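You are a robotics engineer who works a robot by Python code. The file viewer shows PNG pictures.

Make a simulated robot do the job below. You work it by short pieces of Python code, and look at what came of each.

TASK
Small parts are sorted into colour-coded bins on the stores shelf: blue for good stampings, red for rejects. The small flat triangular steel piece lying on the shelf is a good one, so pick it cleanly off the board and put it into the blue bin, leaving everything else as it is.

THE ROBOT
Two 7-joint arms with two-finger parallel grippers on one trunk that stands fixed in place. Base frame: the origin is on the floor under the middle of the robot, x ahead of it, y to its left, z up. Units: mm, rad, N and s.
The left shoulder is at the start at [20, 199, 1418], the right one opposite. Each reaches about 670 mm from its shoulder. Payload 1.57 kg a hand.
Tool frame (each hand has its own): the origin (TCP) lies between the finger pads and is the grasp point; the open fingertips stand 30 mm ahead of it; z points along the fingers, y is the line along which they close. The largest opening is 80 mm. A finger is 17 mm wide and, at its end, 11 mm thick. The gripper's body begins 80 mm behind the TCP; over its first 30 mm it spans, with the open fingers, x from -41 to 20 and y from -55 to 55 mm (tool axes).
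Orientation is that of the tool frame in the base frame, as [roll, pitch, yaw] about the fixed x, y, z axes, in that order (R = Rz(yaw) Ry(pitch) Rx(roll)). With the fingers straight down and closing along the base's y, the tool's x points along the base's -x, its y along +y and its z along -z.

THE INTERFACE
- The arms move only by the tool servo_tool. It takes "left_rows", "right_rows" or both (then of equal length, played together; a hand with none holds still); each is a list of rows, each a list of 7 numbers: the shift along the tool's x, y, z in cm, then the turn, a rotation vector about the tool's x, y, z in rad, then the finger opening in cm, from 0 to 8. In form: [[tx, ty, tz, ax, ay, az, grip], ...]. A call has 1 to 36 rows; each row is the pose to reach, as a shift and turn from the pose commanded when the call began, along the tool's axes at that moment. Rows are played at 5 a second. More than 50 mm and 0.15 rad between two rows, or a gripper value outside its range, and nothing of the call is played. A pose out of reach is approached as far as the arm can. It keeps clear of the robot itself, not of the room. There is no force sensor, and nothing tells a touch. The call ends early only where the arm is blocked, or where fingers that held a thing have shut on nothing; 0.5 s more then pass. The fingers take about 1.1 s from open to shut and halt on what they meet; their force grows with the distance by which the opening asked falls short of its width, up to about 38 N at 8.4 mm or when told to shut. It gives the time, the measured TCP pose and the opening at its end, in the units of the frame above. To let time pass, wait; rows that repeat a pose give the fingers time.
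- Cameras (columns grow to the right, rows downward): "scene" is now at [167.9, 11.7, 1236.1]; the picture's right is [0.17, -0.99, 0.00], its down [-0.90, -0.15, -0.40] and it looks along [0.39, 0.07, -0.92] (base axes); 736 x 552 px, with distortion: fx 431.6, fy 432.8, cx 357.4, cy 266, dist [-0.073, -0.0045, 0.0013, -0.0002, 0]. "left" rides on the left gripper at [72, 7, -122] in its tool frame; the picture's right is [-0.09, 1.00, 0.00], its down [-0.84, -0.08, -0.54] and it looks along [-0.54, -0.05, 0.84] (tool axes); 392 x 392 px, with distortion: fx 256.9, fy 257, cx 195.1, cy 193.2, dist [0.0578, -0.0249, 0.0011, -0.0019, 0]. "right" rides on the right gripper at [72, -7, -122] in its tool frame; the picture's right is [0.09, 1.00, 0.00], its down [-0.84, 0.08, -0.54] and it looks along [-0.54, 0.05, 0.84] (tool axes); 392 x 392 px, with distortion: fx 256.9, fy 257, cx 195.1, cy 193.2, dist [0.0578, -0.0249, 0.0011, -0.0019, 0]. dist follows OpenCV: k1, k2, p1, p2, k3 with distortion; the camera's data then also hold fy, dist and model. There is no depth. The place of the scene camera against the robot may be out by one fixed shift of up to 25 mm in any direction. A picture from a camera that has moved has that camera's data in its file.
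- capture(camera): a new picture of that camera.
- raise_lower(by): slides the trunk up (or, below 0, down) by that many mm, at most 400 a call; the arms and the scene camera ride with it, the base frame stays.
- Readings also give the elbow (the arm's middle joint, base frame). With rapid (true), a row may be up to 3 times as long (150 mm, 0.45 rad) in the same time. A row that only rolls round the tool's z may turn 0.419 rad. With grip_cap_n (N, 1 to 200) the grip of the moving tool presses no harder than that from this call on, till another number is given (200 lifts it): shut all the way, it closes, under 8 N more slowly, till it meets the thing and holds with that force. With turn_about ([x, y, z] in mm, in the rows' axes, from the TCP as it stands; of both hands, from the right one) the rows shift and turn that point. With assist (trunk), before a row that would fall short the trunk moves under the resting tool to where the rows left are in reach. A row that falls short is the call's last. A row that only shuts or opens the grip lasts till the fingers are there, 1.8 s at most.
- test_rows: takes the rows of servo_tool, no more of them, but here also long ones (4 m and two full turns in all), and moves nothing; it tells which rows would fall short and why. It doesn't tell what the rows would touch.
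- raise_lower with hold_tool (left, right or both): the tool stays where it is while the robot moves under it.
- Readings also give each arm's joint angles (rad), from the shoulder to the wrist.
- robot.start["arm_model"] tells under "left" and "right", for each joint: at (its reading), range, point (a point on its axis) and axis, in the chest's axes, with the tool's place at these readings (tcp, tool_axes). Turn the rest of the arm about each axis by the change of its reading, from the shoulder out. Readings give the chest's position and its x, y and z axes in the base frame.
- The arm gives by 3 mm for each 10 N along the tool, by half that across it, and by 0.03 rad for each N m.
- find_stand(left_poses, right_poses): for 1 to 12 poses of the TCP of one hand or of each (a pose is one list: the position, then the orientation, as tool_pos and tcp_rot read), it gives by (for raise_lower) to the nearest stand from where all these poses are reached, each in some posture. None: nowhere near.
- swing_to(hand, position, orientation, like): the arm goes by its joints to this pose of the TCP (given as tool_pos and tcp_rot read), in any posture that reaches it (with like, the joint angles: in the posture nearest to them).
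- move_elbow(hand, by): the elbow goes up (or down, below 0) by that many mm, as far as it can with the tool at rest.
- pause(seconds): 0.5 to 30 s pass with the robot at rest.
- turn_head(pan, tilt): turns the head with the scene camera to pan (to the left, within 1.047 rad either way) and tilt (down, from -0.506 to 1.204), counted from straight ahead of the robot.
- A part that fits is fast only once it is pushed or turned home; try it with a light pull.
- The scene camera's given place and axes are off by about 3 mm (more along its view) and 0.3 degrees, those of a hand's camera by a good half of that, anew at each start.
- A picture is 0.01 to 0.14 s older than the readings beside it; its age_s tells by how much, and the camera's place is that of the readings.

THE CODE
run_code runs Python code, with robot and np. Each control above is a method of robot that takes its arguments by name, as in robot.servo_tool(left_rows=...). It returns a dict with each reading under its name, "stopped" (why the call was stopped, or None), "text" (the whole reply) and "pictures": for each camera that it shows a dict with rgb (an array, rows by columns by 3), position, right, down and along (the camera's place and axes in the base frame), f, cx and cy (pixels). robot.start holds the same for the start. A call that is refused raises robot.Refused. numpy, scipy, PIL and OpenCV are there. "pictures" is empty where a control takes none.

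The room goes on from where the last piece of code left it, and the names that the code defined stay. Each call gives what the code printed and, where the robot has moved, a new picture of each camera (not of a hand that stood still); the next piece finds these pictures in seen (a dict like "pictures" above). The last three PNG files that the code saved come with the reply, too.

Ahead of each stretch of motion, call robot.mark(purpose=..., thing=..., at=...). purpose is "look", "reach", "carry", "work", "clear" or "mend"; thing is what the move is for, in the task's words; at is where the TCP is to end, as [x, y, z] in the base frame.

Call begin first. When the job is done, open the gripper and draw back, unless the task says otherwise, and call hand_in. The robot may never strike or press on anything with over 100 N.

Request:
begin()

```text
The code runs in /workdir/runs/start0.
time: 0.0
left_tool_pos: [234.5, 59.1, 1045.4]
left_tcp_rot: [-3.141, 0.0, -3.141]
left_finger_gap: 80.2
left_joint angles: [-0.021, -0.206, -0.449, 1.941, -0.215, -2.004, 0.363]
left_elbow: [38.0, 137.4, 1183.5]
right_tool_pos: [223.0, -420.5, 1045.0]
right_tcp_rot: [-3.14, 0.0, 3.142]
right_finger_gap: 79.9
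right_joint angles: [-0.255, 0.838, 0.284, 1.702, 0.867, -1.616, -0.089]
right_elbow: [5.7, -381.5, 1261.5]
trunk travel left (down, up): [-793.0, 447.0]
chest position: [-0.7, 0.5, 1417.0]
chest axes: [[1.0, 0.0, 0.0], [0.0, 1.0, 0.0], [0.0, 0.0, 1.0]]
head pan, tilt: [0.169, 1.159]
at 0 s; pictures: scene, right, left
```

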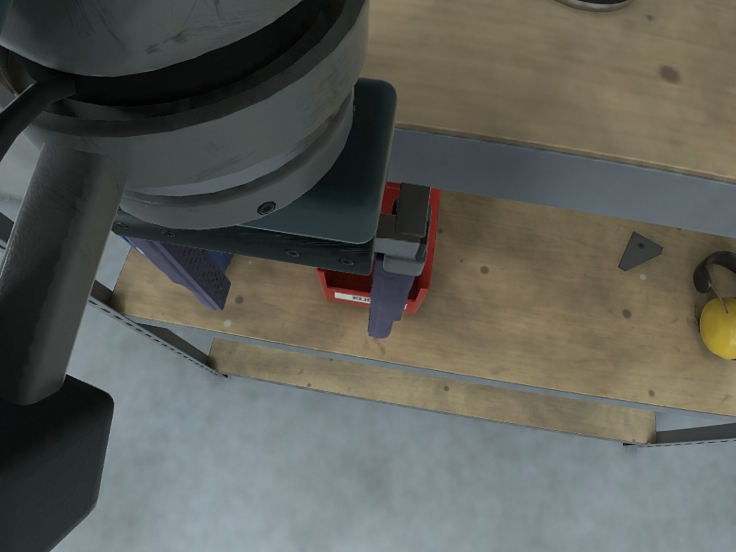

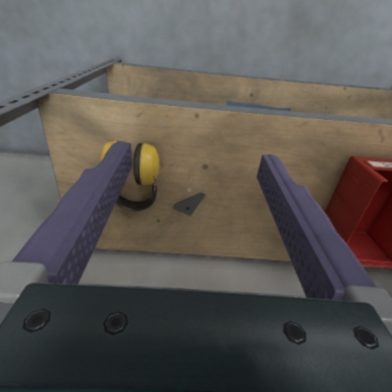

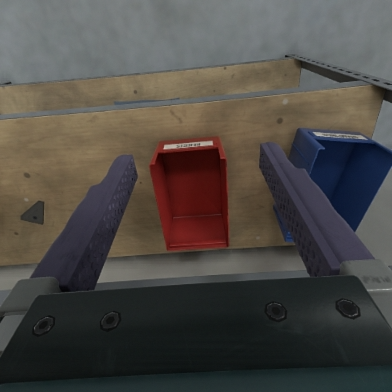

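```python
import cv2
from PIL import Image
S=robot.start
print(S.keys())
print(S['text'])
for k,p in S['pictures'].items():
    print(k,{a:b for a,b in p.items() if a!='rgb'})
print(S['arm_model'])
for k in ['scene','left','right']:
    im=Image.fromarray(np.array(S['pictures'][k]['rgb']).astype(np.uint8))
    s=2 if k=='scene' else 3
    im.resize((im.width*s,im.height*s),Image.LANCZOS).save(f'{k}0.png')
```

```text
dict_keys(['stopped', 'text', 'time', 'left_tool_pos', 'left_tcp_rot', 'left_finger_gap', 'left_joint angles', 'left_elbow', 'right_tool_pos', 'right_tcp_rot', 'right_finger_gap', 'right_joint angles', 'right_elbow', 'trunk travel left (down, up)', 'chest position', 'chest axes', 'head pan, tilt', 'pictures', 'arm_model'])
time: 0.0
left_tool_pos: [234.5, 59.1, 1045.4]
left_tcp_rot: [-3.141, 0.0, -3.141]
left_finger_gap: 80.2
left_joint angles: [-0.021, -0.206, -0.449, 1.941, -0.215, -2.004, 0.363]
left_elbow: [38.0, 137.4, 1183.5]
right_tool_pos: [223.0, -420.5, 1045.0]
right_tcp_rot: [-3.14, 0.0, 3.142]
right_finger_gap: 79.9
right_joint angles: [-0.255, 0.838, 0.284, 1.702, 0.867, -1.616, -0.089]
right_elbow: [5.7, -381.5, 1261.5]
trunk travel left (down, up): [-793.0, 447.0]
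chest position: [-0.7, 0.5, 1417.0]
chest axes: [[1.0, 0.0, 0.0], [0.0, 1.0, 0.0], [0.0, 0.0, 1.0]]
head pan, tilt: [0.169, 1.159]
scene {'position': array([ 167.9,   11.7, 1236.1]), 'right': array([ 0.1687, -0.9857,  0.    ]), 'down': array([-0.9032, -0.1545, -0.4005]), 'along': array([ 0.3948,  0.0676, -0.9163]), 'f': 431.6, 'cx': 357.4, 'cy': 266.0, 'fy': 432.8, 'dist': array([-0.073 , -0.0045,  0.0013, -0.0002,  0.    ]), 'model': 'radial', 'age_s': 0.109}
right {'position': array([ 151.7, -428.1, 1166.9]), 'right': array([-0.0923,  0.9958,  0.0013]), 'down': array([0.8357, 0.0768, 0.5438]), 'along': array([ 0.5414,  0.0513, -0.8392]), 'f': 256.9, 'cx': 195.1, 'cy': 193.2, 'fy': 257.0, 'dist': array([ 0.0578, -0.0249,  0.0011, -0.0019,  0.    ]), 'model': 'radial', 'age_s': 0.1}
left {'position': array([ 162.5,   64.9, 1167.4]), 'right': array([0.091 , 0.9959, 0.    ]), 'down': array([ 0.8369, -0.0765,  0.542 ]), 'along': array([ 0.5397, -0.0492, -0.8404]), 'f': 256.9, 'cx': 195.1, 'cy': 193.2, 'fy': 257.0, 'dist': array([ 0.0578, -0.0249,  0.0011, -0.0019,  0.    ]), 'model': 'radial', 'age_s': 0.102}
{'left': {'at': [-0.02059, -0.20595, -0.44907, 1.94063, -0.21433, -2.00329, 0.36285], 'range': [[-1.15192, 2.96706], [-0.40143, 2.56563], [-2.56563, 2.56563], [0.03491, 2.51327], [-2.86234, 2.86234], [-2.00713, 2.00713], [-3.00197, 3.00197]], 'point': [[20.0, 137.8, 0.0], [20.0, 198.9, 0.0], [18.6, 184.3, -70.2], [38.8, 138.9, -232.3], [106.9, 107.1, -225.9], [234.3, 58.7, -162.9], [234.3, 58.7, -217.9]], 'axis': [[0.0, -1.0, 0.0], [0.9998, 0.0, -0.0205], [0.0201, 0.2044, 0.9787], [-0.4302, -0.8819, 0.1931], [-0.8487, 0.3222, -0.4193], [-0.3549, -0.9349, -0.0001], [-0.0001, 0.0, 1.0]], 'slides': [False, False, False, False, False, False, False], 'tcp': [234.3, 58.7, -372.9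], 'tool_axes': [[-1.0, 0.0, -0.0001], [0.0, 1.0, 0.0], [0.0001, 0.0, -1.0]]}, 'right': {'at': [-0.25412, 0.83863, 0.28484, 1.70187, 0.86691, -1.61687, -0.08901], 'range': [[-1.15192, 2.96706], [-0.40143, 2.56563], [-2.56563, 2.56563], [0.03491, 2.51327], [-2.86234, 2.86234], [-2.00713, 2.00713], [-3.00197, 3.00197]], 'point': [[20.0, -137.8, 0.0], [20.0, -198.9, 0.0], [7.9, -252.3, -46.4], [5.5, -381.8, -155.8], [74.8, -408.0, -169.5], [224.2, -421.4, -162.6], [224.2, -421.4, -217.6]], 'axis': [[0.0, -1.0, 0.0], [-0.9679, 0.0, 0.2514], [-0.168, -0.7437, -0.647], [-0.0926, -0.6416, 0.7615], [0.995, -0.089, 0.046], [-0.0891, -0.996, -0.0002], [-0.0001, 0.0002, -1.0]], 'slides': [False, False, False, False, False, False, False], 'tcp': [224.2, -421.3, -372.6], 'tool_axes': [[-1.0, 0.0002, 0.0001], [0.0002, 1.0, 0.0002], [-0.0001, 0.0002, -1.0]]}}
at 0 s; pictures: scene0.png, left0.png, right0.png
```

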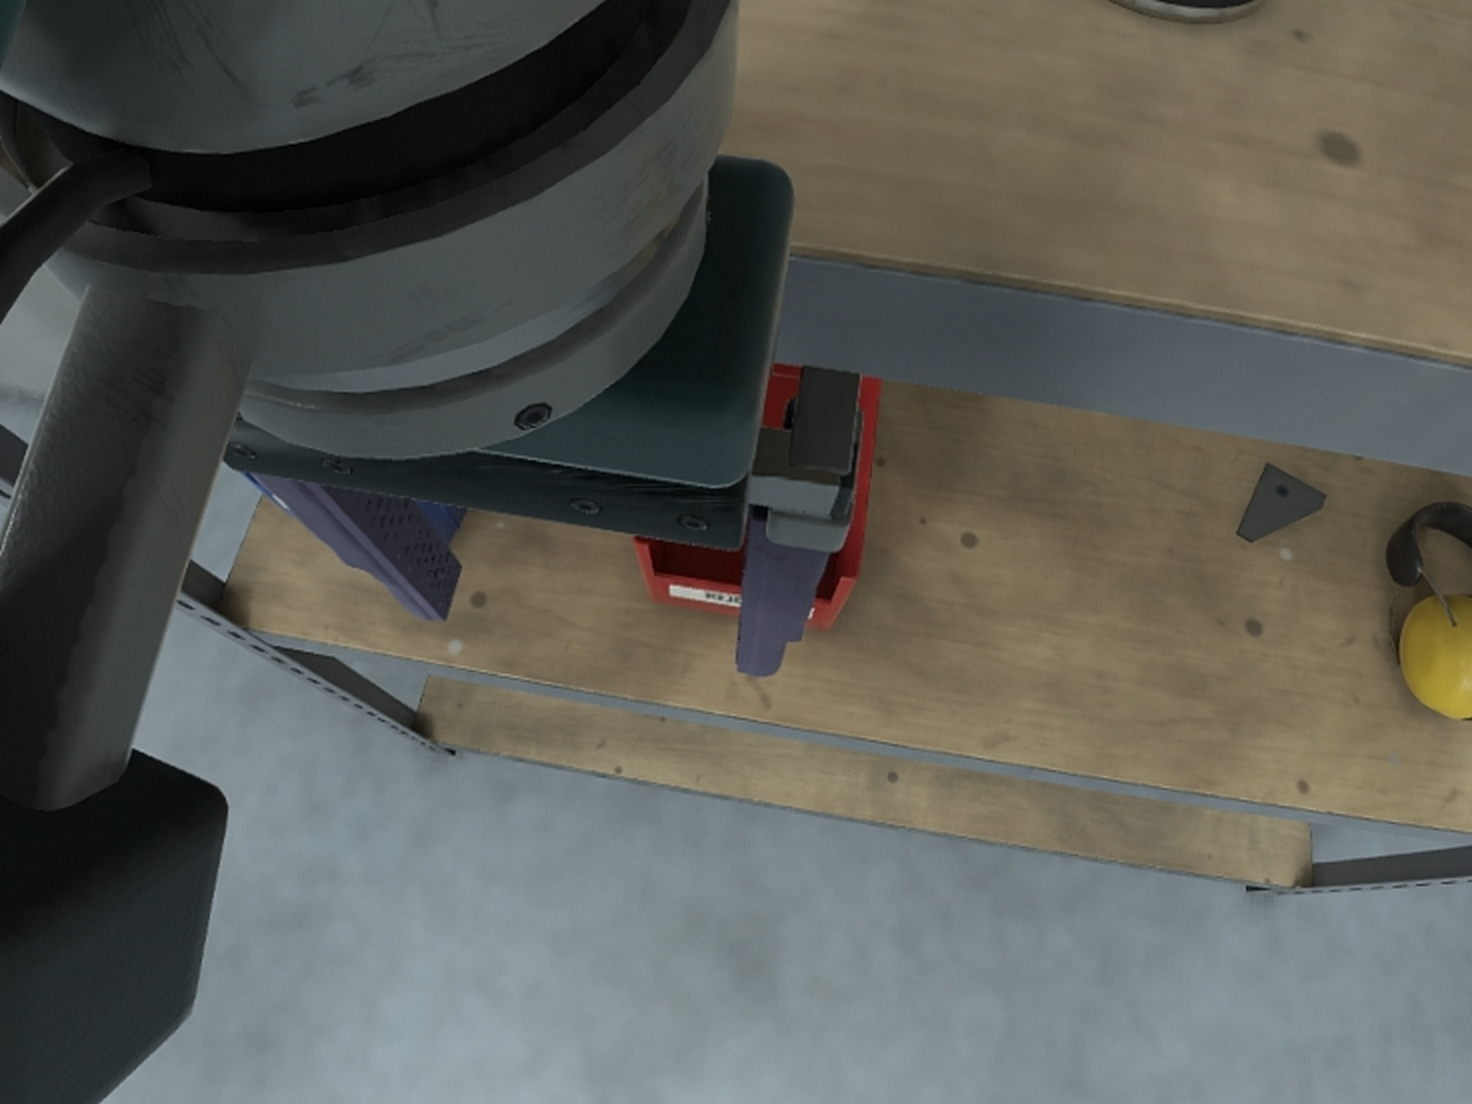

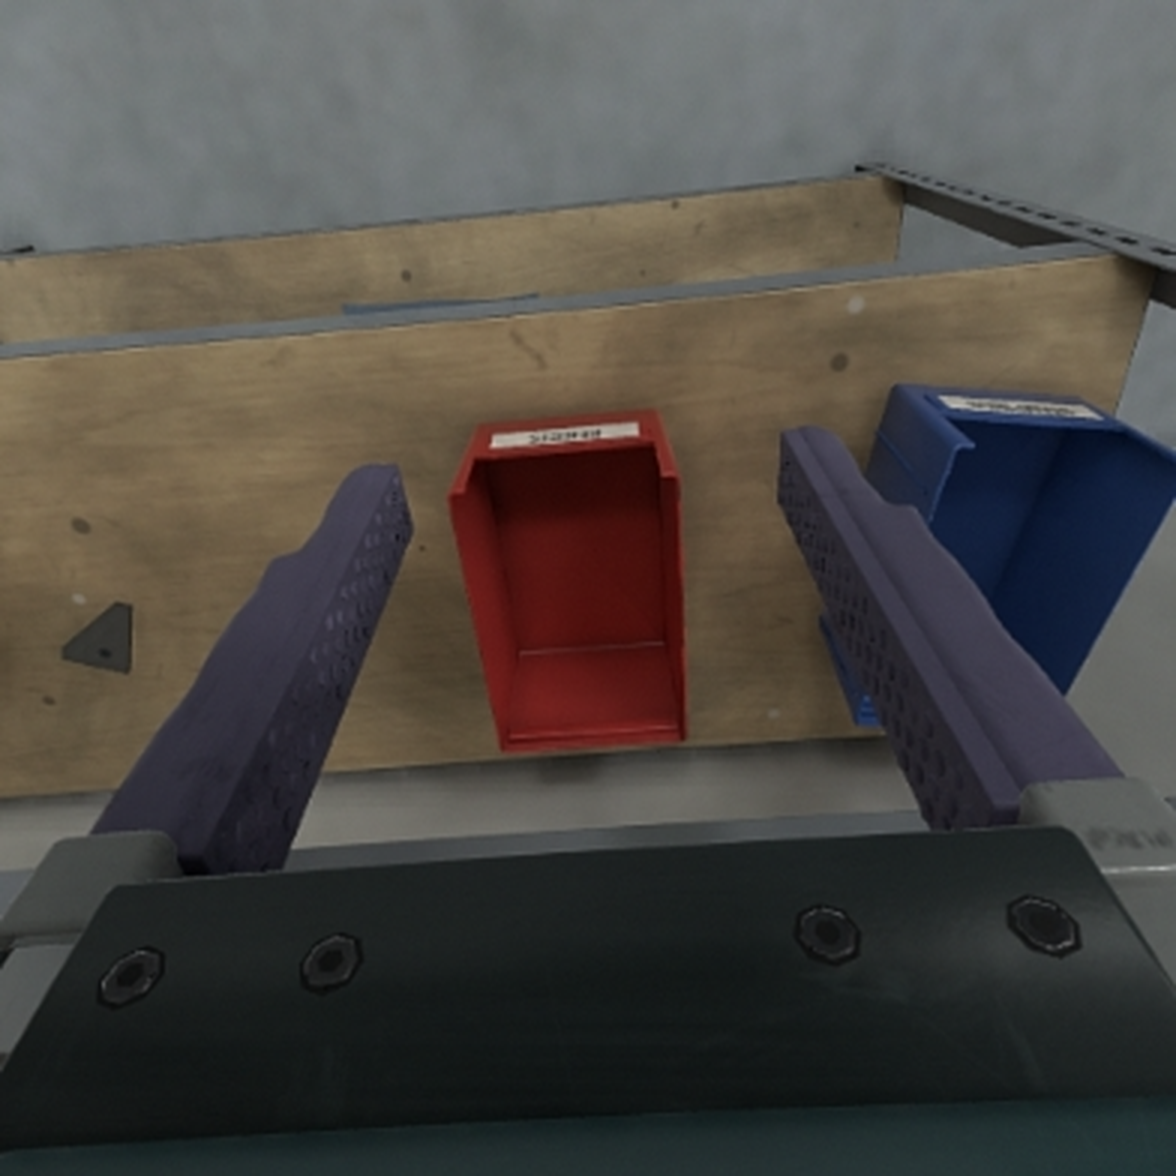

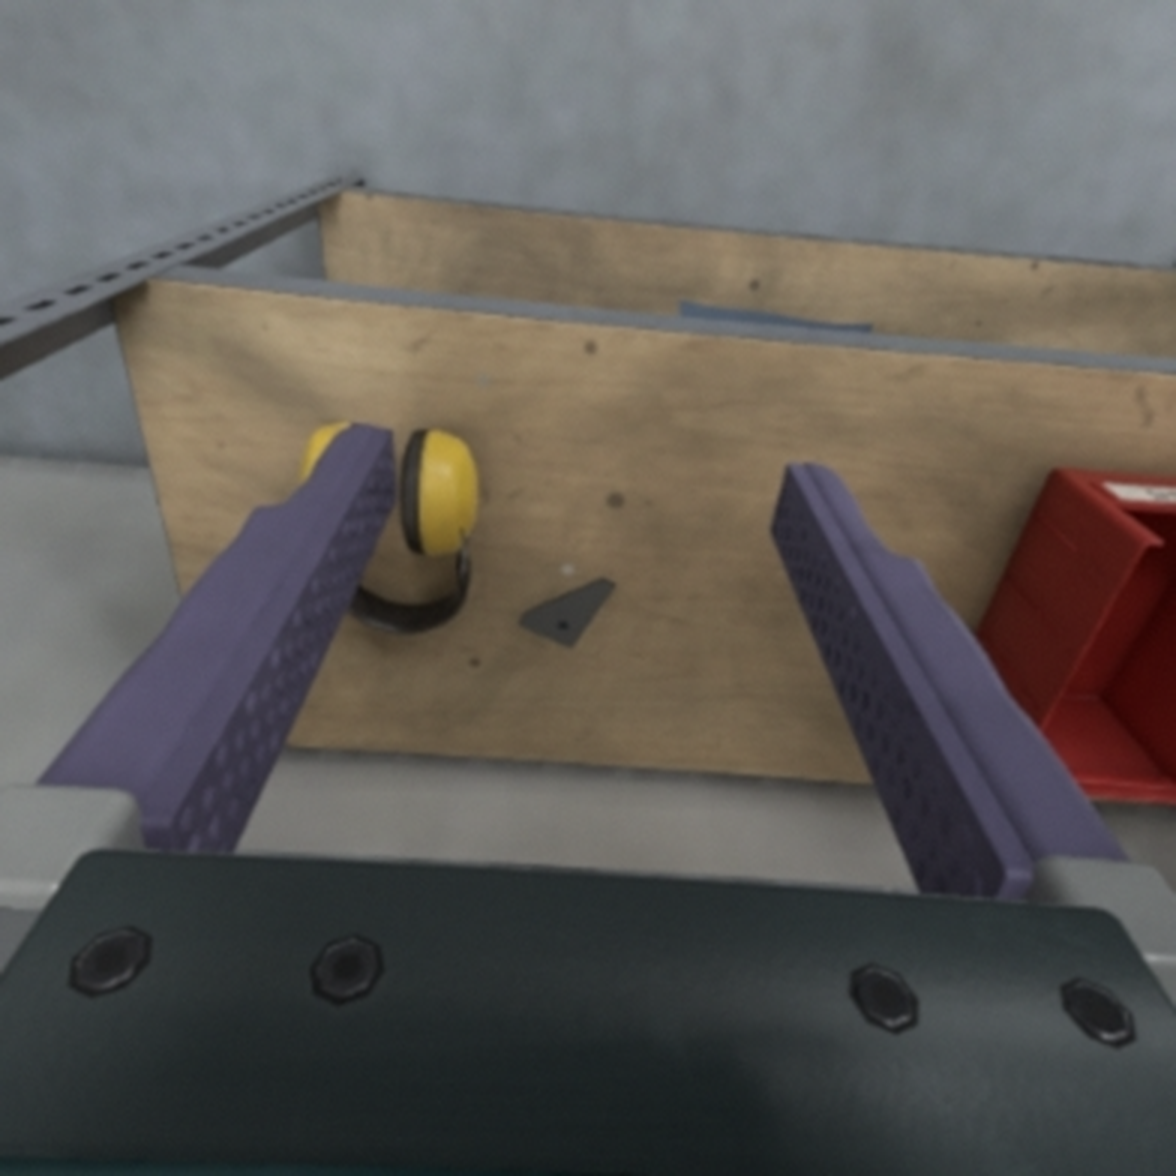

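```python
from scipy.spatial.transform import Rotation as Rot
P0=S['pictures']
def ray(p,u,v):
    K=np.array([[p['f'],0,p['cx']],[0,p['fy'],p['cy']],[0,0,1]])
    x,y=cv2.undistortPoints(np.array([[[u,v]]],float),K,np.array(p['dist'],float))[0,0]
    d=x*np.array(p['right'])+y*np.array(p['down'])+np.array(p['along'])
    return np.array(p['position'],float),d/np.linalg.norm(d)
def proj(p,X):
    X=np.atleast_2d(np.array(X,float))-p['position']
    c=np.stack([X@p['right'],X@p['down'],X@p['along']],1)
    K=np.array([[p['f'],0,p['cx']],[0,p['fy'],p['cy']],[0,0,1]])
    return cv2.projectPoints(c,np.zeros(3),np.zeros(3),K,np.array(p['dist'],float))[0][:,0]
def tri(rs):
    A=np.zeros((3,3));b=np.zeros(3)
    for o,d in rs:
        M=np.eye(3)-np.outer(d,d);A+=M;b+=M@o
    X=np.linalg.solve(A,b)
    return X.round(1),[round(float(np.linalg.norm(np.cross(X-o,d))),1) for o,d in rs]
def onz(p,u,v,z):
    o,d=ray(p,u,v);return (o+d*(z-o[2])/d[2]).round(1)
def onx(p,u,v,x):
    o,d=ray(p,u,v);return (o+d*(x-o[0])/d[0]).round(1)
def crop(p,u0,v0,u1,v1,s,name,grid=10):
    im=np.array(p['rgb']).astype(np.uint8)[v0:v1,u0:u1]
    im=cv2.resize(im,None,fx=s,fy=s,interpolation=cv2.INTER_CUBIC)
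    if grid:
        for u in range((u0+grid-1)//grid*grid,u1,grid):
            x=int((u-u0+.5)*s);cv2.line(im,(x,0),(x,8),(255,255,0),1);cv2.putText(im,str(u),(x-12,22),0,.4,(255,255,0))
        for v in range((v0+grid-1)//grid*grid,v1,grid):
            y=int((v-v0+.5)*s);cv2.line(im,(0,y),(8,y),(255,255,0),1);cv2.putText(im,str(v),(10,y+4),0,.4,(255,255,0))
    if name: Image.fromarray(im).save(name)
    return im
def U(k,u,v):
    s=2 if k=='scene' else 3
    return ray(P0[k],(u+.5)/s-.5,(v+.5)/s-.5)
pts={'hole':dict(scene=(1282,491),left=(104,653),right=(563,625)),
'white':dict(scene=(1286,554),left=(79,598),right=(568,570)),
'spot':dict(scene=(1254,627),left=(81,525),right=(615,499)),
'spotL':dict(scene=(478,599),left=(839,361)),
'whiteL':dict(scene=(455,647),left=(855,304)),
'spotF':dict(scene=(1303,787),right=(590,347)),
'lowspot':dict(scene=(892,777),left=(406,275),right=(754,285)),
'redcorner':dict(scene=(832,627),left=(481,424),right=(1057,470)),
}
for n,d in pts.items():
    print(n,tri([U(k,*uv) for k,uv in d.items()]), tri([U(k,*uv) for k,uv in d.items() if k!='scene']) if len(d)==3 else '')
crop(P0['scene'],605,220,675,290,12,'a.png')
crop(P0['left'],10,188,60,238,16,'b.png')
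crop(P0['right'],165,180,215,230,16,'c.png')
```

```text
hole (array([ 562.3, -410. ,  603.4]), [2.1, 0.1, 2.1]) (array([ 563.3, -410.2,  603.8]), [1.0, 1.0])
white (array([ 505.7, -410.1,  598.8]), [2.0, 0.6, 2.5]) (array([ 506.9, -410.2,  598.8]), [1.5, 1.5])
spot (array([ 435.9, -377.1,  597.9]), [0.9, 0.1, 0.9]) (array([ 436.5, -377.2,  597.8]), [0.5, 0.5])
spotL (array([370.1, 250. , 547.9]), [0.2, 0.2]) 
whiteL (array([326.8, 258.2, 546.8]), [0.2, 0.2]) 
spotF (array([ 315.2, -409.2,  595.7]), [0.8, 0.8]) 
lowspot (array([ 357.1, -186.7,  103.1]), [0.7, 2.2, 1.7]) (array([ 356.7, -186.9,  104.1]), [1.9, 1.9])
redcorner (array([375.2, -38.4, 608.2]), [4.2, 4.1, 0.9]) (array([375.9, -35.4, 604.7]), [1.4, 1.4])
at 0 s; pictures: a.png, b.png, c.png
```

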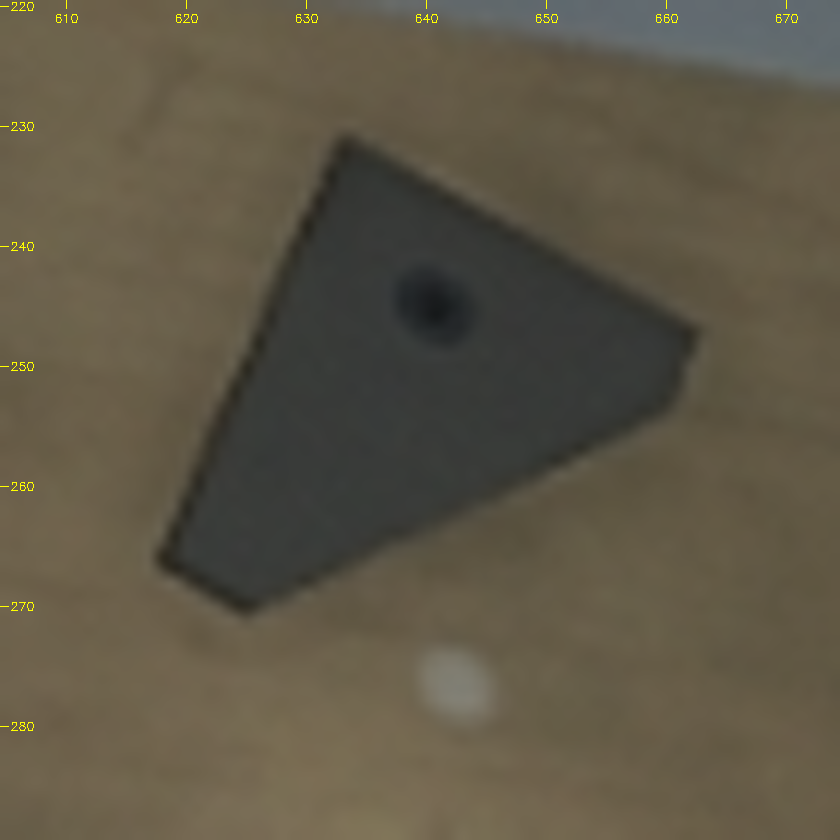

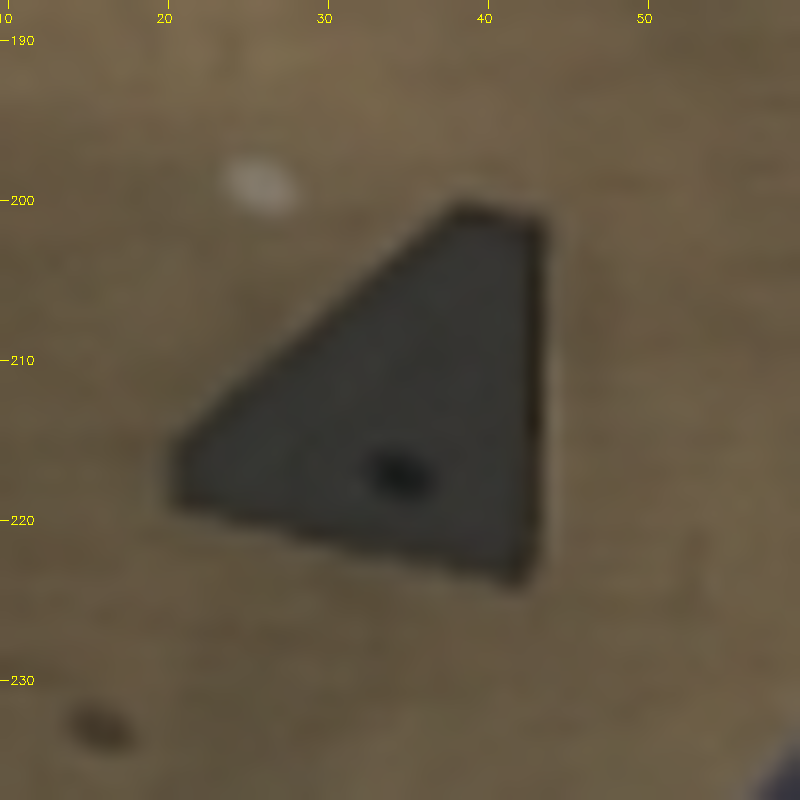

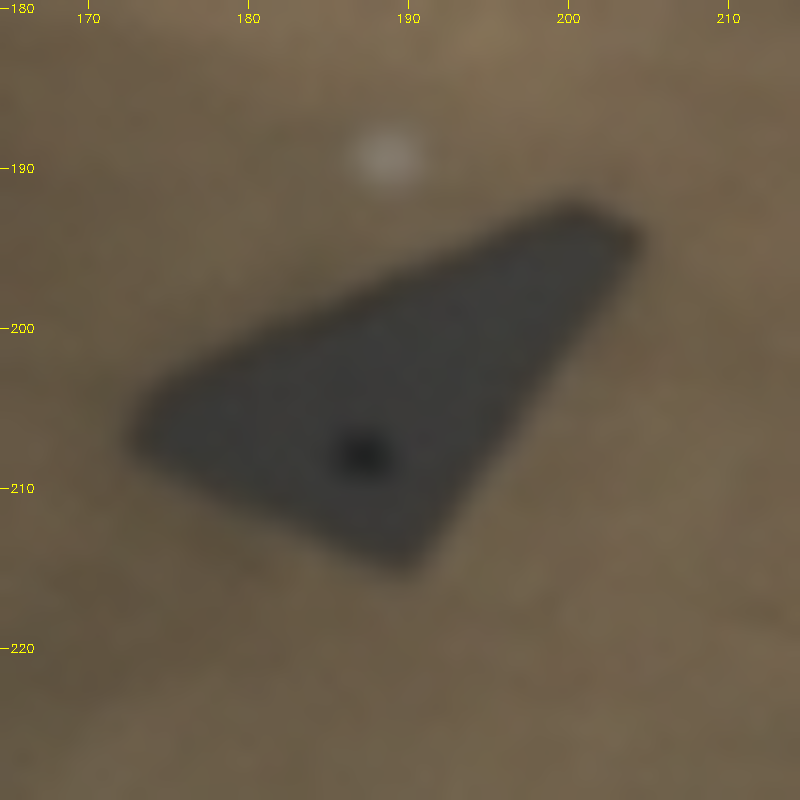

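```python
def Z(k,u,v,z):
    o,d=U(k,u,v);return (o+d*(z-o[2])/d[2]).round(1)
def XX(k,u,v,x):
    o,d=U(k,u,v);return (o+d*(x-o[0])/d[0]).round(1)
print('front edge')
for k,u,v in [('scene',250,630),('scene',700,710),('scene',1400,822),('left',0,360),('left',600,307),('left',1110,255),('right',150,280),('right',700,333),('right',1170,374)]:
    print(k,Z(k,u,v,598))
print('back edge')
for k,u,v in [('left',0,797),('left',400,766),('left',880,736),('right',290,747),('right',860,783)]:
    print(k,Z(k,u,v,598))
print('sides',Z('right',115,320,598),Z('right',180,590,598),Z('left',1148,300,598),Z('left',1118,410,598))
print('upper shelf')
for x in [280,290,300]:
  print(x,[XX('scene',u,v,x) for u,v in [(795,247),(795,258),(885,380),(1470,355),(1470,366),(1470,475)]])
print('piece')
for k,L in dict(scene=[(633,230.5),(663,247),(660.5,253.5),(625,271),(617.5,266.3)],right=[(190.3,215.5),(172,207.8),(174,203.6),(200.3,191.8),(205,194.2)],left=[(42.5,224.3),(20,219),(20,215),(38,200),(43.6,201)]).items():
    print(k,[list(onz(P0[k],u,v,601)[:2]) for u,v in L])
print('red',[Z('left',u,v,598) for u,v in [(481,424),(656,410),(517,654),(664,645)]])
print('red top',tri([U('left',449,494),U('right',1147,545),U('scene',857,577)]))
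print('blue',[Z('left',u,v,598) for u,v in [(894,385),(820,622),(1075,400)]])
crop(P0['left'],255,110,392,260,7,'a.png')
crop(P0['left'],135,125,245,260,7,'b.png')
crop(P0['right'],300,140,392,280,7,'c.png')
```

```text
front edge
scene [299.2 405.4 598. ]
scene [299.6  45.8 598. ]
scene [ 298.1 -484.4  598. ]
left [ 299.8 -373.4  598. ]
left [298.3  62.5 598. ]
left [298.4 410.  598. ]
right [ 300.1 -715.2  598. ]
right [ 298.2 -330.9  598. ]
right [298.7  18.2 598. ]
back edge
left [ 737.8 -596.3  598. ]
left [ 737.  -180.2  598. ]
left [738.9 307.6 598. ]
right [ 744.7 -672.   598. ]
right [744.  -83.9 598. ]
sides [ 330.2 -745.2  598. ] [ 560.6 -744.9  598. ] [331.3 444.3 598. ] [411.6 446.4 598. ]
upper shelf
280 [array([ 280. ,   16. , 1112.8]), array([ 280. ,   15.7, 1109.8]), array([ 280. ,   -7.3, 1075. ]), array([ 280. , -111.3, 1113.3]), array([ 280. , -113.6, 1110.4]), array([ 280. , -141.7, 1075.4])]
290 [array([ 290. ,   16.4, 1101.8]), array([ 290. ,   16.1, 1098.6]), array([ 290. ,   -9. , 1060.7]), array([ 290. , -122.3, 1102.4]), array([ 290. , -124.8, 1099.2]), array([ 290. , -155.4, 1061. ])]
300 [array([ 300. ,   16.7, 1090.8]), array([ 300. ,   16.5, 1087.3]), array([ 300. ,  -10.7, 1046.3]), array([ 300. , -133.2, 1091.4]), array([ 300., -136., 1088.]), array([ 300. , -169.1, 1046.7])]
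piece
scene [[np.float64(588.0), np.float64(-399.2)], [np.float64(565.2), np.float64(-450.8)], [np.float64(551.7), np.float64(-444.6)], [np.float64(507.6), np.float64(-377.9)], [np.float64(514.0), np.float64(-365.5)]]
right [[np.float64(591.5), np.float64(-400.0)], [np.float64(569.7), np.float64(-451.7)], [np.float64(555.2), np.float64(-447.0)], [np.float64(511.2), np.float64(-380.4)], [np.float64(517.5), np.float64(-367.3)]]
left [[np.float64(589.9), np.float64(-400.4)], [np.float64(565.9), np.float64(-452.1)], [np.float64(552.6), np.float64(-446.0)], [np.float64(509.6), np.float64(-378.9)], [np.float64(514.0), np.float64(-366.0)]]
red [array([377. , -36.5, 598. ]), array([377.9,  99.1, 598. ]), array([603.6, -40.4, 598. ]), array([605.5,  97. , 598. ])]
red top (array([372.8, -42.6, 727.7]), [1.4, 1.2, 1.6])
blue [array([375.4, 277.3, 598. ]), array([591.8, 238.7, 598. ]), array([400.5, 412.7, 598. ])]
at 0 s; pictures: a.png, b.png, c.png
```

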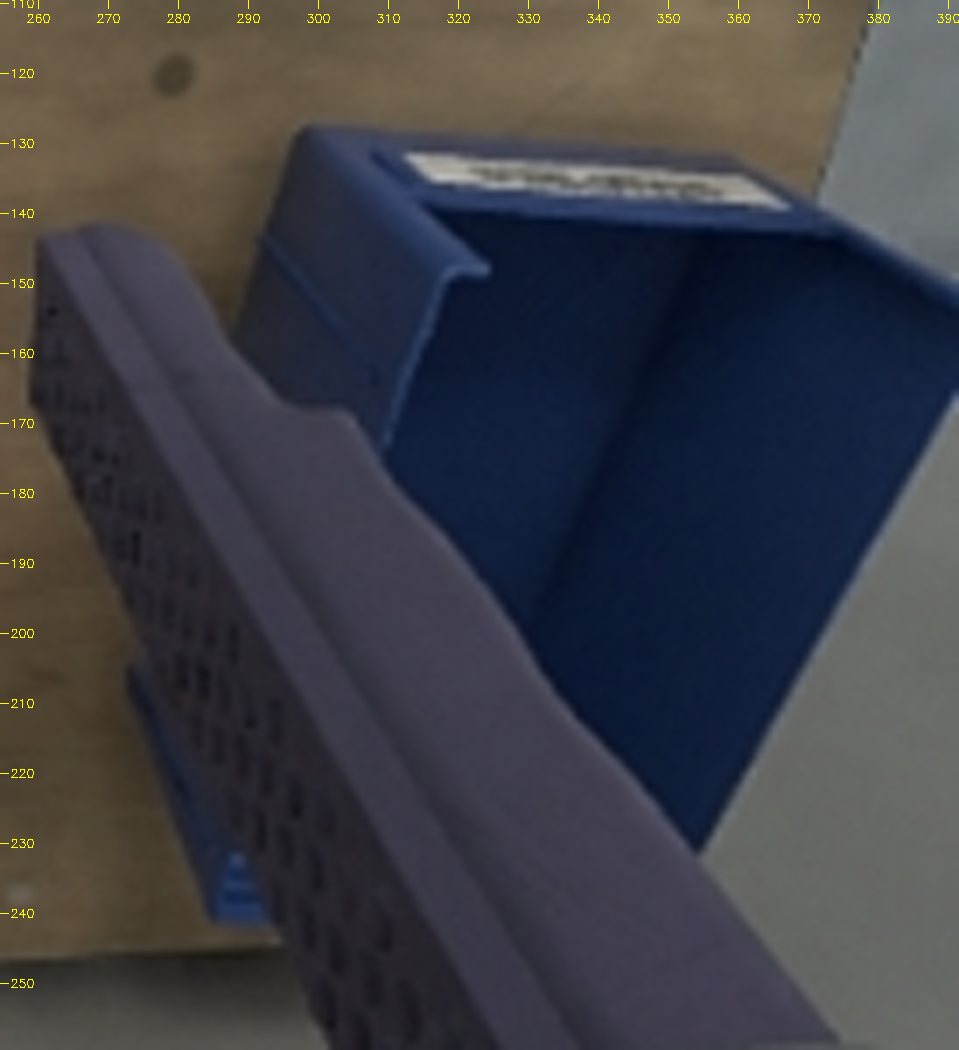

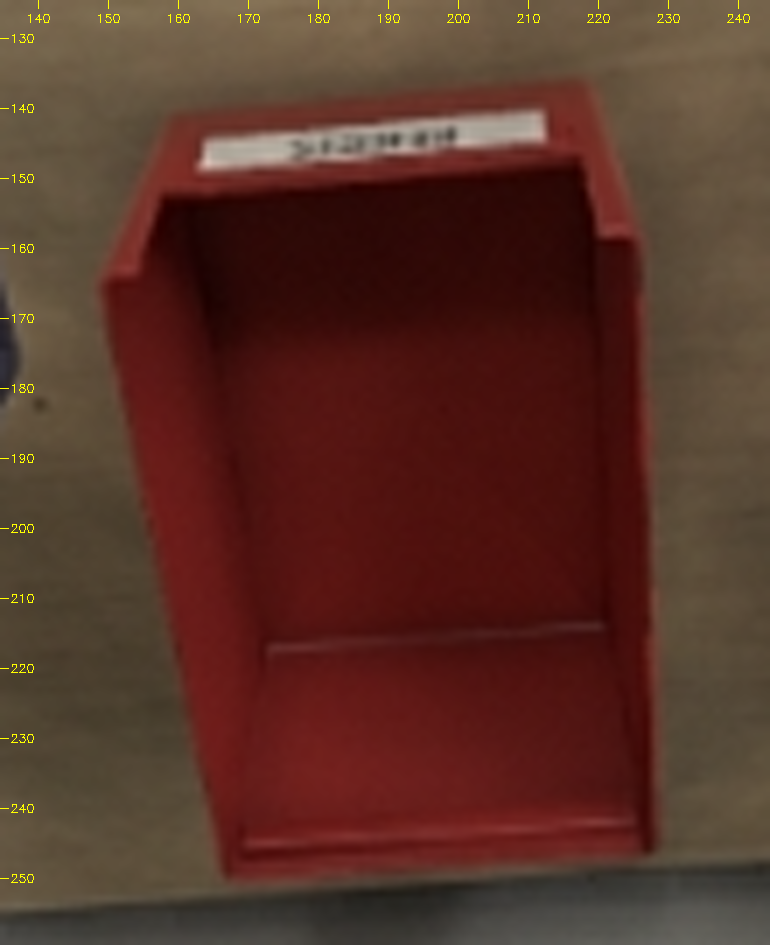

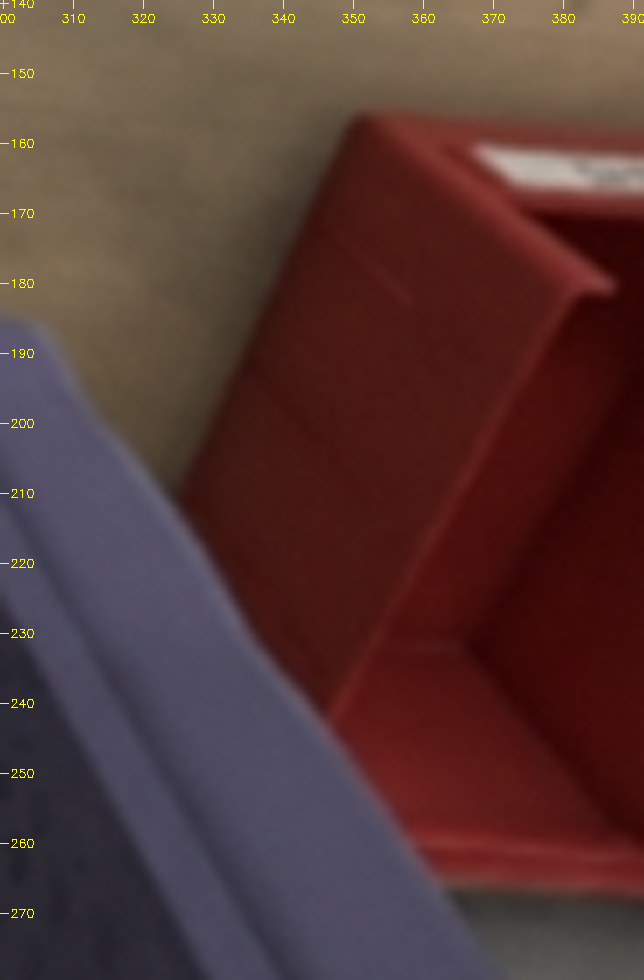

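```python
np.set_printoptions(suppress=True,precision=3,linewidth=160)
from scipy.optimize import least_squares
AM=S['arm_model']
def fk(h,q,cz=1417.):
    m=AM[h];R=np.eye(3);t=np.zeros(3);pts=[]
    for i in range(7):
        p=np.array(m['point'][i]);a=np.array(m['axis'][i]);a=a/np.linalg.norm(a)
        pts.append(R@p+t)
        Ri=Rot.from_rotvec(a*(q[i]-m['at'][i])).as_matrix()
        t=t+R@(p-Ri@p);R=R@Ri
    c=np.array([0,0,cz])
    return R@np.array(m['tcp'])+t+c,R@np.array(m['tool_axes']).T,np.array(pts)+c
def ik(h,p,R,q0,cz,w=0.5):
    lo,hi=np.array(AM[h]['range']).T
    q0=np.clip(q0,lo+1e-4,hi-1e-4)
    def f(q):
        pp,RR,_=fk(h,q,cz)
        return np.r_[pp-p,200*Rot.from_matrix(RR@R.T).as_rotvec(),w*(q-q0)]
    r=least_squares(f,q0,bounds=(lo,hi))
    return r.x,np.linalg.norm(r.fun[:6])
def ori(head,tilt,roll=0):
    # heading, tilt from straight down, roll about tool z (deg)
    R0=np.diag([-1.,1,-1])
    return Rot.from_euler('z',head,degrees=True).as_matrix()@Rot.from_euler('y',-tilt,degrees=True).as_matrix()@R0@Rot.from_euler('z',roll,degrees=True).as_matrix()
def rpy(R): return [float(x) for x in Rot.from_matrix(R).as_euler('xyz')]
print(ori(-24,45))
# wrist radius from silhouettes
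for u,v in [(738,10),(735,80),(706,200)]:
    o,d=U('scene',u,v);c=np.array([234.5,59.1]);dd=d[:2]/np.linalg.norm(d[:2]);s=(c-o[:2])@dd
    print('r',abs(dd[0]*(c-o[:2])[1]-dd[1]*(c-o[:2])[0]),'z',o[2]+d[2]*s/np.linalg.norm(d[:2]))
q=np.array(AM['right']['at'])
for e in [0.035,0.2,0.3,0.5,0.7,0.9]:
    q[3]=e;P=fk('right',q)[2];print(e,np.linalg.norm(P[5]-P[1]))
for th in [35,38,40,42,45,50]:
    R=ori(-24,th);p=np.array([571,-422.5,598])-R@np.array([8.5,0,30])
    try: print(th,p,robot.find_stand(right_poses=[list(map(float,p))+rpy(R)])['text'])
    except robot.Refused as e: print(th,e)
for hd,th in [(60,80),(65,70),(55,88)]:
    print('right to blue',robot.find_stand(right_poses=[[440,320,760]+rpy(ori(hd,th))])['text'])
print('left to blue',robot.find_stand(left_poses=[[480,330,660]+rpy(ori(-10,25))])['text'])
```

```text
[[-0.646  0.407  0.646]
 [ 0.288  0.914 -0.288]
 [-0.707  0.    -0.707]]
r 37.53468956932804 z 1186.295212270554
r 37.40861062732708 z 1178.8642248620145
r 34.42410601235665 z 1161.6274315204766
0.035 460.92907172951897
0.2 463.0174577022331
0.3 462.75269731141304
0.5 458.7622799666215
0.7 450.1955447516666
0.9 437.13852613863077
35 [ 561.641 -418.333  627.45 ] by: None
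38 [ 560.246 -417.712  626.873] by: None
40 [ 559.332 -417.305  626.445] by: None
42 [ 558.432 -416.904  625.982] by: None
45 [ 557.112 -416.316  625.224] by: -600.0
50 [ 554.997 -415.375  623.795] by: -600.0
right to blue by: None
right to blue by: None
right to blue by: None
left to blue by: -600.0
at 0 s; pictures: scene
```

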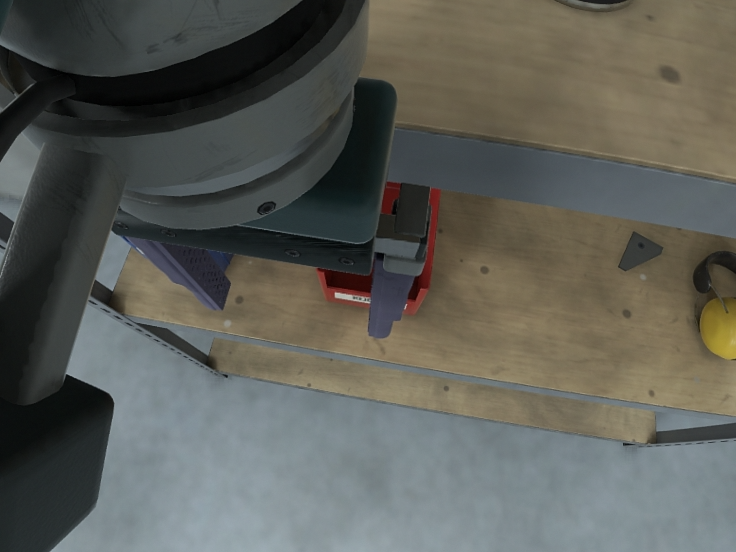

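```python
robot.mark(purpose='look',thing='triangular steel piece and the shelf opening',at=S['right_tool_pos'])
r=robot.turn_head(pan=-0.78,tilt=0.2)
print(r['text'])
c=robot.capture(camera='scene');p=c['pictures']['scene'];print({a:b for a,b in p.items() if a!='rgb'})
P1=p
```

```text
time: 1.6
left_tool_pos: [234.5, 59.1, 1045.4]
left_tcp_rot: [-3.141, 0.0, -3.141]
left_finger_gap: 80.2
left_joint angles: [-0.021, -0.206, -0.449, 1.941, -0.215, -2.004, 0.363]
left_elbow: [38.0, 137.4, 1183.5]
right_tool_pos: [223.0, -420.5, 1045.0]
right_tcp_rot: [-3.14, 0.0, 3.142]
right_finger_gap: 79.9
right_joint angles: [-0.255, 0.838, 0.284, 1.702, 0.867, -1.616, -0.089]
right_elbow: [5.7, -381.5, 1261.5]
trunk travel left (down, up): [-793.0, 447.0]
chest position: [-0.7, 0.5, 1417.0]
chest axes: [[1.0, 0.0, 0.0], [0.0, 1.0, 0.0], [0.0, 0.0, 1.0]]
head pan, tilt: [-0.78, 0.202]
{'position': array([ 183.5,  -82.8, 1332.9]), 'right': array([-0.704, -0.711,  0.   ]), 'down': array([-0.142,  0.141, -0.98 ]), 'along': array([ 0.696, -0.689, -0.2  ]), 'f': 431.6, 'cx': 357.4, 'cy': 266.0, 'fy': 432.8, 'dist': array([-0.073, -0.004,  0.001, -0.   ,  0.   ]), 'model': 'radial', 'age_s': 0.086}
at 2 s; pictures: scene
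```

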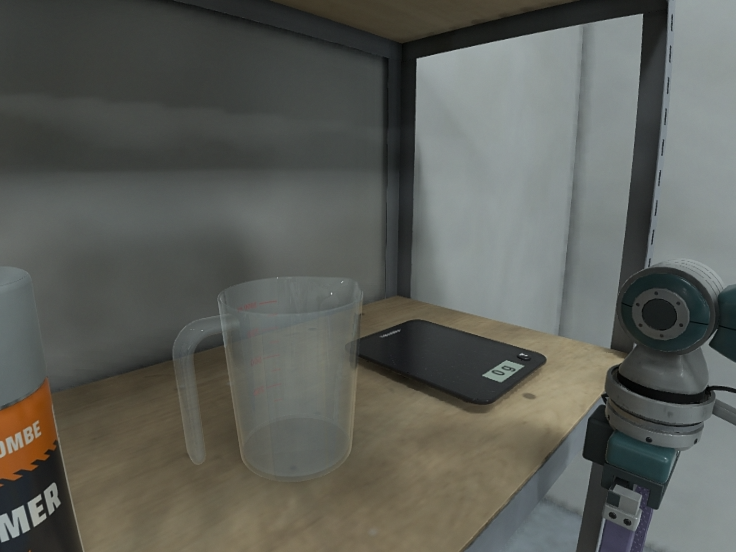

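```python
crop(P1,560,240,736,552,4,'a.png',grid=20)
def ony(p,u,v,y):
    o,d=ray(p,u,v);return (o+d*(y-o[1])/d[1]).round(1)
print('wrist front',ony(P1,616,308,-390),ony(P1,660,313,-385),'top',ony(P1,665,267,-390),'ring',ony(P1,604,390,-420),'box',ony(P1,584,455,-400),ony(P1,587,420,-400))
print('upper edge',[onz(P1,u,v,1092) for u,v in [(470,545),(600,400)]])
# planning
cz=850.
aG=np.array([-np.cos(np.radians(24)),np.sin(np.radians(24)),0])
RG=ori(-24,44);pG=np.array([571,-422.5,598])-RG@np.array([8.5,0,30])
def sim(h,way,q,czs,n=20,show=True):
    out=[]
    for i in range(len(way)-1):
        (p0,R0),(p1,R1)=way[i],way[i+1]
        rv=Rot.from_matrix(R0.T@R1).as_rotvec()
        for s in np.linspace(0,1,n+1)[1:]:
            c=czs[i]+(czs[i+1]-czs[i])*s
            q,e=ik(h,p0+(p1-p0)*s,R0@Rot.from_rotvec(rv*s).as_matrix(),q,c,w=2)
            out.append(e)
        P=fk(h,q,c)[2]
        if show: print(h,i,q.round(2),'err',round(max(out[-n:]),1),'elbow',P[3].round(),'wrist',P[5].round())
    return q
qr=np.array(S['right_joint angles']);ql=np.array(S['left_joint angles'])
R0=ori(0,0)
def handover(contact,head,tilt,rollp,alpha,flip):
    # piece frame: a (A->E), b (A->B), n up
    F=Rot.from_euler('z',head,degrees=True).as_matrix()@Rot.from_euler('x',rollp,degrees=True).as_matrix()
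    a=F@[-1,0,0];b=F@[0,-1,0];n=F@[0,0,1]
    RR=F@ori(0,tilt);pR=contact-RR@np.array([8.5,0,30])
    A=contact-8*a-28*b
    z=-np.cos(np.radians(alpha))*a+np.sin(np.radians(alpha))*b
    y=n*flip;RL=np.stack([np.cross(y,z),y,z],1)
    pL=A+40*a+24*b+1.5*n-30*z
    return pR,RR,pL,RL
for flip in [1,-1]:
    pR,RR,pL,RL=handover(np.array([520,-170,730.]),5,44,25,55,flip)
    print(pR,pL,RL[:,0],RL[:,2])
    sim('right',[(np.array([223,-420,755.]),R0),(np.array([400,-370,760.]),RG),(np.array([400,-370,760.]),RG),(pG,RG),(pR,RR)],qr,[1127,1127,cz,cz,cz])
    pW=pL-120*RL[:,2]+[0,0,30]
    sim('left',[(np.array([234,59,755.]),R0),(pW,RL),(pW,RL),(pL,RL),(np.array([460,330,790.]),ori(-10,45)),(np.array([490,325,650.]),ori(-10,28))],ql,[1127,1127,cz,cz,cz,cz])
```

```text
wrist front [ 251.8 -390.  1250.8] [ 225.4 -385.  1254.3] top [ 227. -390. 1282.] ring [ 258.9 -420.  1178.2] box [ 261.2 -400.  1131.3] [ 262.9 -400.  1160.2]
upper edge [array([ 299. , -304.6, 1092. ]), array([ 297.1, -579.2, 1092. ])]
[ 506.343 -182.855  754.91 ] [ 468.778 -149.121  743.436] [0.771 0.589 0.242] [ 0.636 -0.69  -0.346]
right 0 [-0.    0.37  0.11  1.68  0.08 -0.99  0.42] err 0.0 elbow [  46. -287.  905.] wrist [ 267. -311.  911.]
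right 1 [ 0.67  0.73  0.06  2.08  0.49 -2.01  0.51] err 0.0 elbow [ 151. -359.  727.] wrist [ 267. -311.  911.]
right 2 [ 0.96  0.49 -0.2   0.86  0.27 -1.06  0.27] err 0.0 elbow [ 210. -307.  748.] wrist [ 424. -357.  777.]
right 3 [ 0.9   0.33 -0.1   1.63  0.72 -1.65  0.4 ] err 0.0 elbow [ 214. -275.  730.] wrist [ 367. -259.  892.]
left 0 [ 0.7   0.41 -1.46  1.6  -0.41 -0.41 -0.54] err 0.0 elbow [171. 272. 954.] wrist [259.  78. 888.]
left 1 [ 1.58  0.53 -1.42  2.12  0.67 -0.9  -0.75] err 0.0 elbow [239. 298. 857.] wrist [259.  78. 888.]
left 2 [ 1.43  0.13 -1.53  1.47  0.52 -0.62 -0.83] err 0.0 elbow [258. 204. 817.] wrist [335.  -4. 816.]
left 3 [ 1.2   1.17 -0.71  1.69  1.29 -1.34  0.23] err 0.0 elbow [129. 413. 829.] wrist [314. 356. 939.]
left 4 [ 1.13  0.9  -0.89  1.29  1.17 -1.31  0.08] err 0.0 elbow [177. 373. 795.] wrist [393. 342. 835.]
[ 506.343 -182.855  754.91 ] [ 468.778 -149.121  743.436] [-0.771 -0.589 -0.242] [ 0.636 -0.69  -0.346]
right 0 [-0.    0.37  0.11  1.68  0.08 -0.99  0.42] err 0.0 elbow [  46. -287.  905.] wrist [ 267. -311.  911.]
right 1 [ 0.67  0.73  0.06  2.08  0.49 -2.01  0.51] err 0.0 elbow [ 151. -359.  727.] wrist [ 267. -311.  911.]
right 2 [ 0.96  0.49 -0.2   0.86  0.27 -1.06  0.27] err 0.0 elbow [ 210. -307.  748.] wrist [ 424. -357.  777.]
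right 3 [ 0.9   0.33 -0.1   1.63  0.72 -1.65  0.4 ] err 0.0 elbow [ 214. -275.  730.] wrist [ 367. -259.  892.]
left 0 [-0.03 -0.39 -0.09  1.6   0.66 -0.83  0.12] err 0.0 elbow [ 39. 105. 906.] wrist [259.  78. 888.]
left 1 [ 0.61 -0.4  -0.31  2.12  0.27 -1.67  1.09] err 0.0 elbow [165.  98. 687.] wrist [259.  78. 888.]
left 2 [ 0.69 -0.4  -0.42  1.47  0.27 -1.06  1.07] err 0.0 elbow [175.  96. 698.] wrist [335.  -4. 816.]
left 3 [ 0.92  0.72  0.    1.69  0.86 -1.79 -0.02] err 0.0 elbow [179. 356. 761.] wrist [314. 356. 939.]
left 4 [ 0.88  0.59 -0.21  1.29  0.71 -1.62 -0.14] err 0.0 elbow [192. 328. 742.] wrist [393. 342. 835.]
at 2 s; pictures: a.png
```

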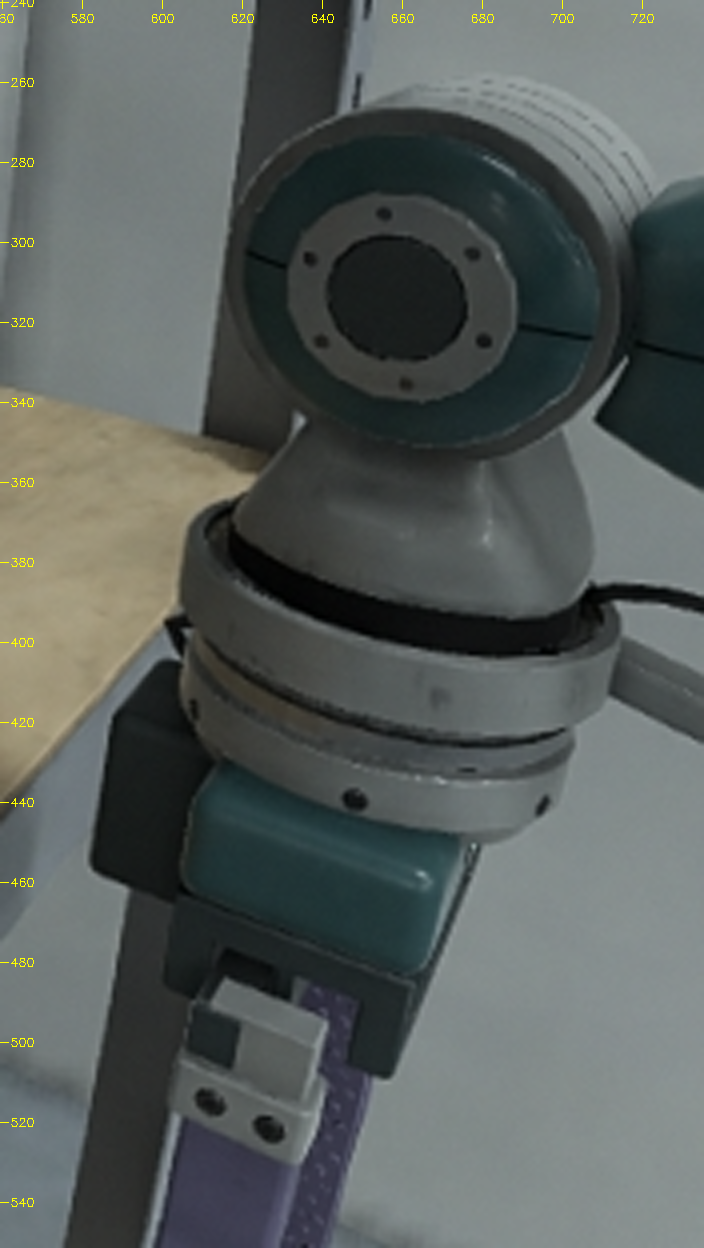

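```python
robot.mark(purpose='reach',thing='triangular steel piece',at=[223,-420.5,745])
r=robot.raise_lower(by=-300)
print(r['text'])
```

```text
time: 5.7
left_tool_pos: [233.3, 57.6, 745.8]
left_tcp_rot: [-3.141, 0.002, -3.141]
left_finger_gap: 80.2
left_joint angles: [-0.021, -0.208, -0.449, 1.944, -0.216, -2.005, 0.361]
left_elbow: [40.7, 137.9, 885.6]
right_tool_pos: [224.1, -420.9, 745.3]
right_tcp_rot: [-3.14, 0.0, 3.142]
right_finger_gap: 79.9
right_joint angles: [-0.255, 0.84, 0.284, 1.705, 0.867, -1.618, -0.087]
right_elbow: [5.6, -381.0, 965.4]
trunk travel left (down, up): [-493.0, 747.0]
chest position: [0.5, -0.2, 1118.6]
chest axes: [[1.0, 0.0, 0.0], [0.0, 1.0, 0.0], [0.0, 0.0, 1.0]]
head pan, tilt: [-0.78, 0.201]
at 6 s; pictures: scene, right, left
```

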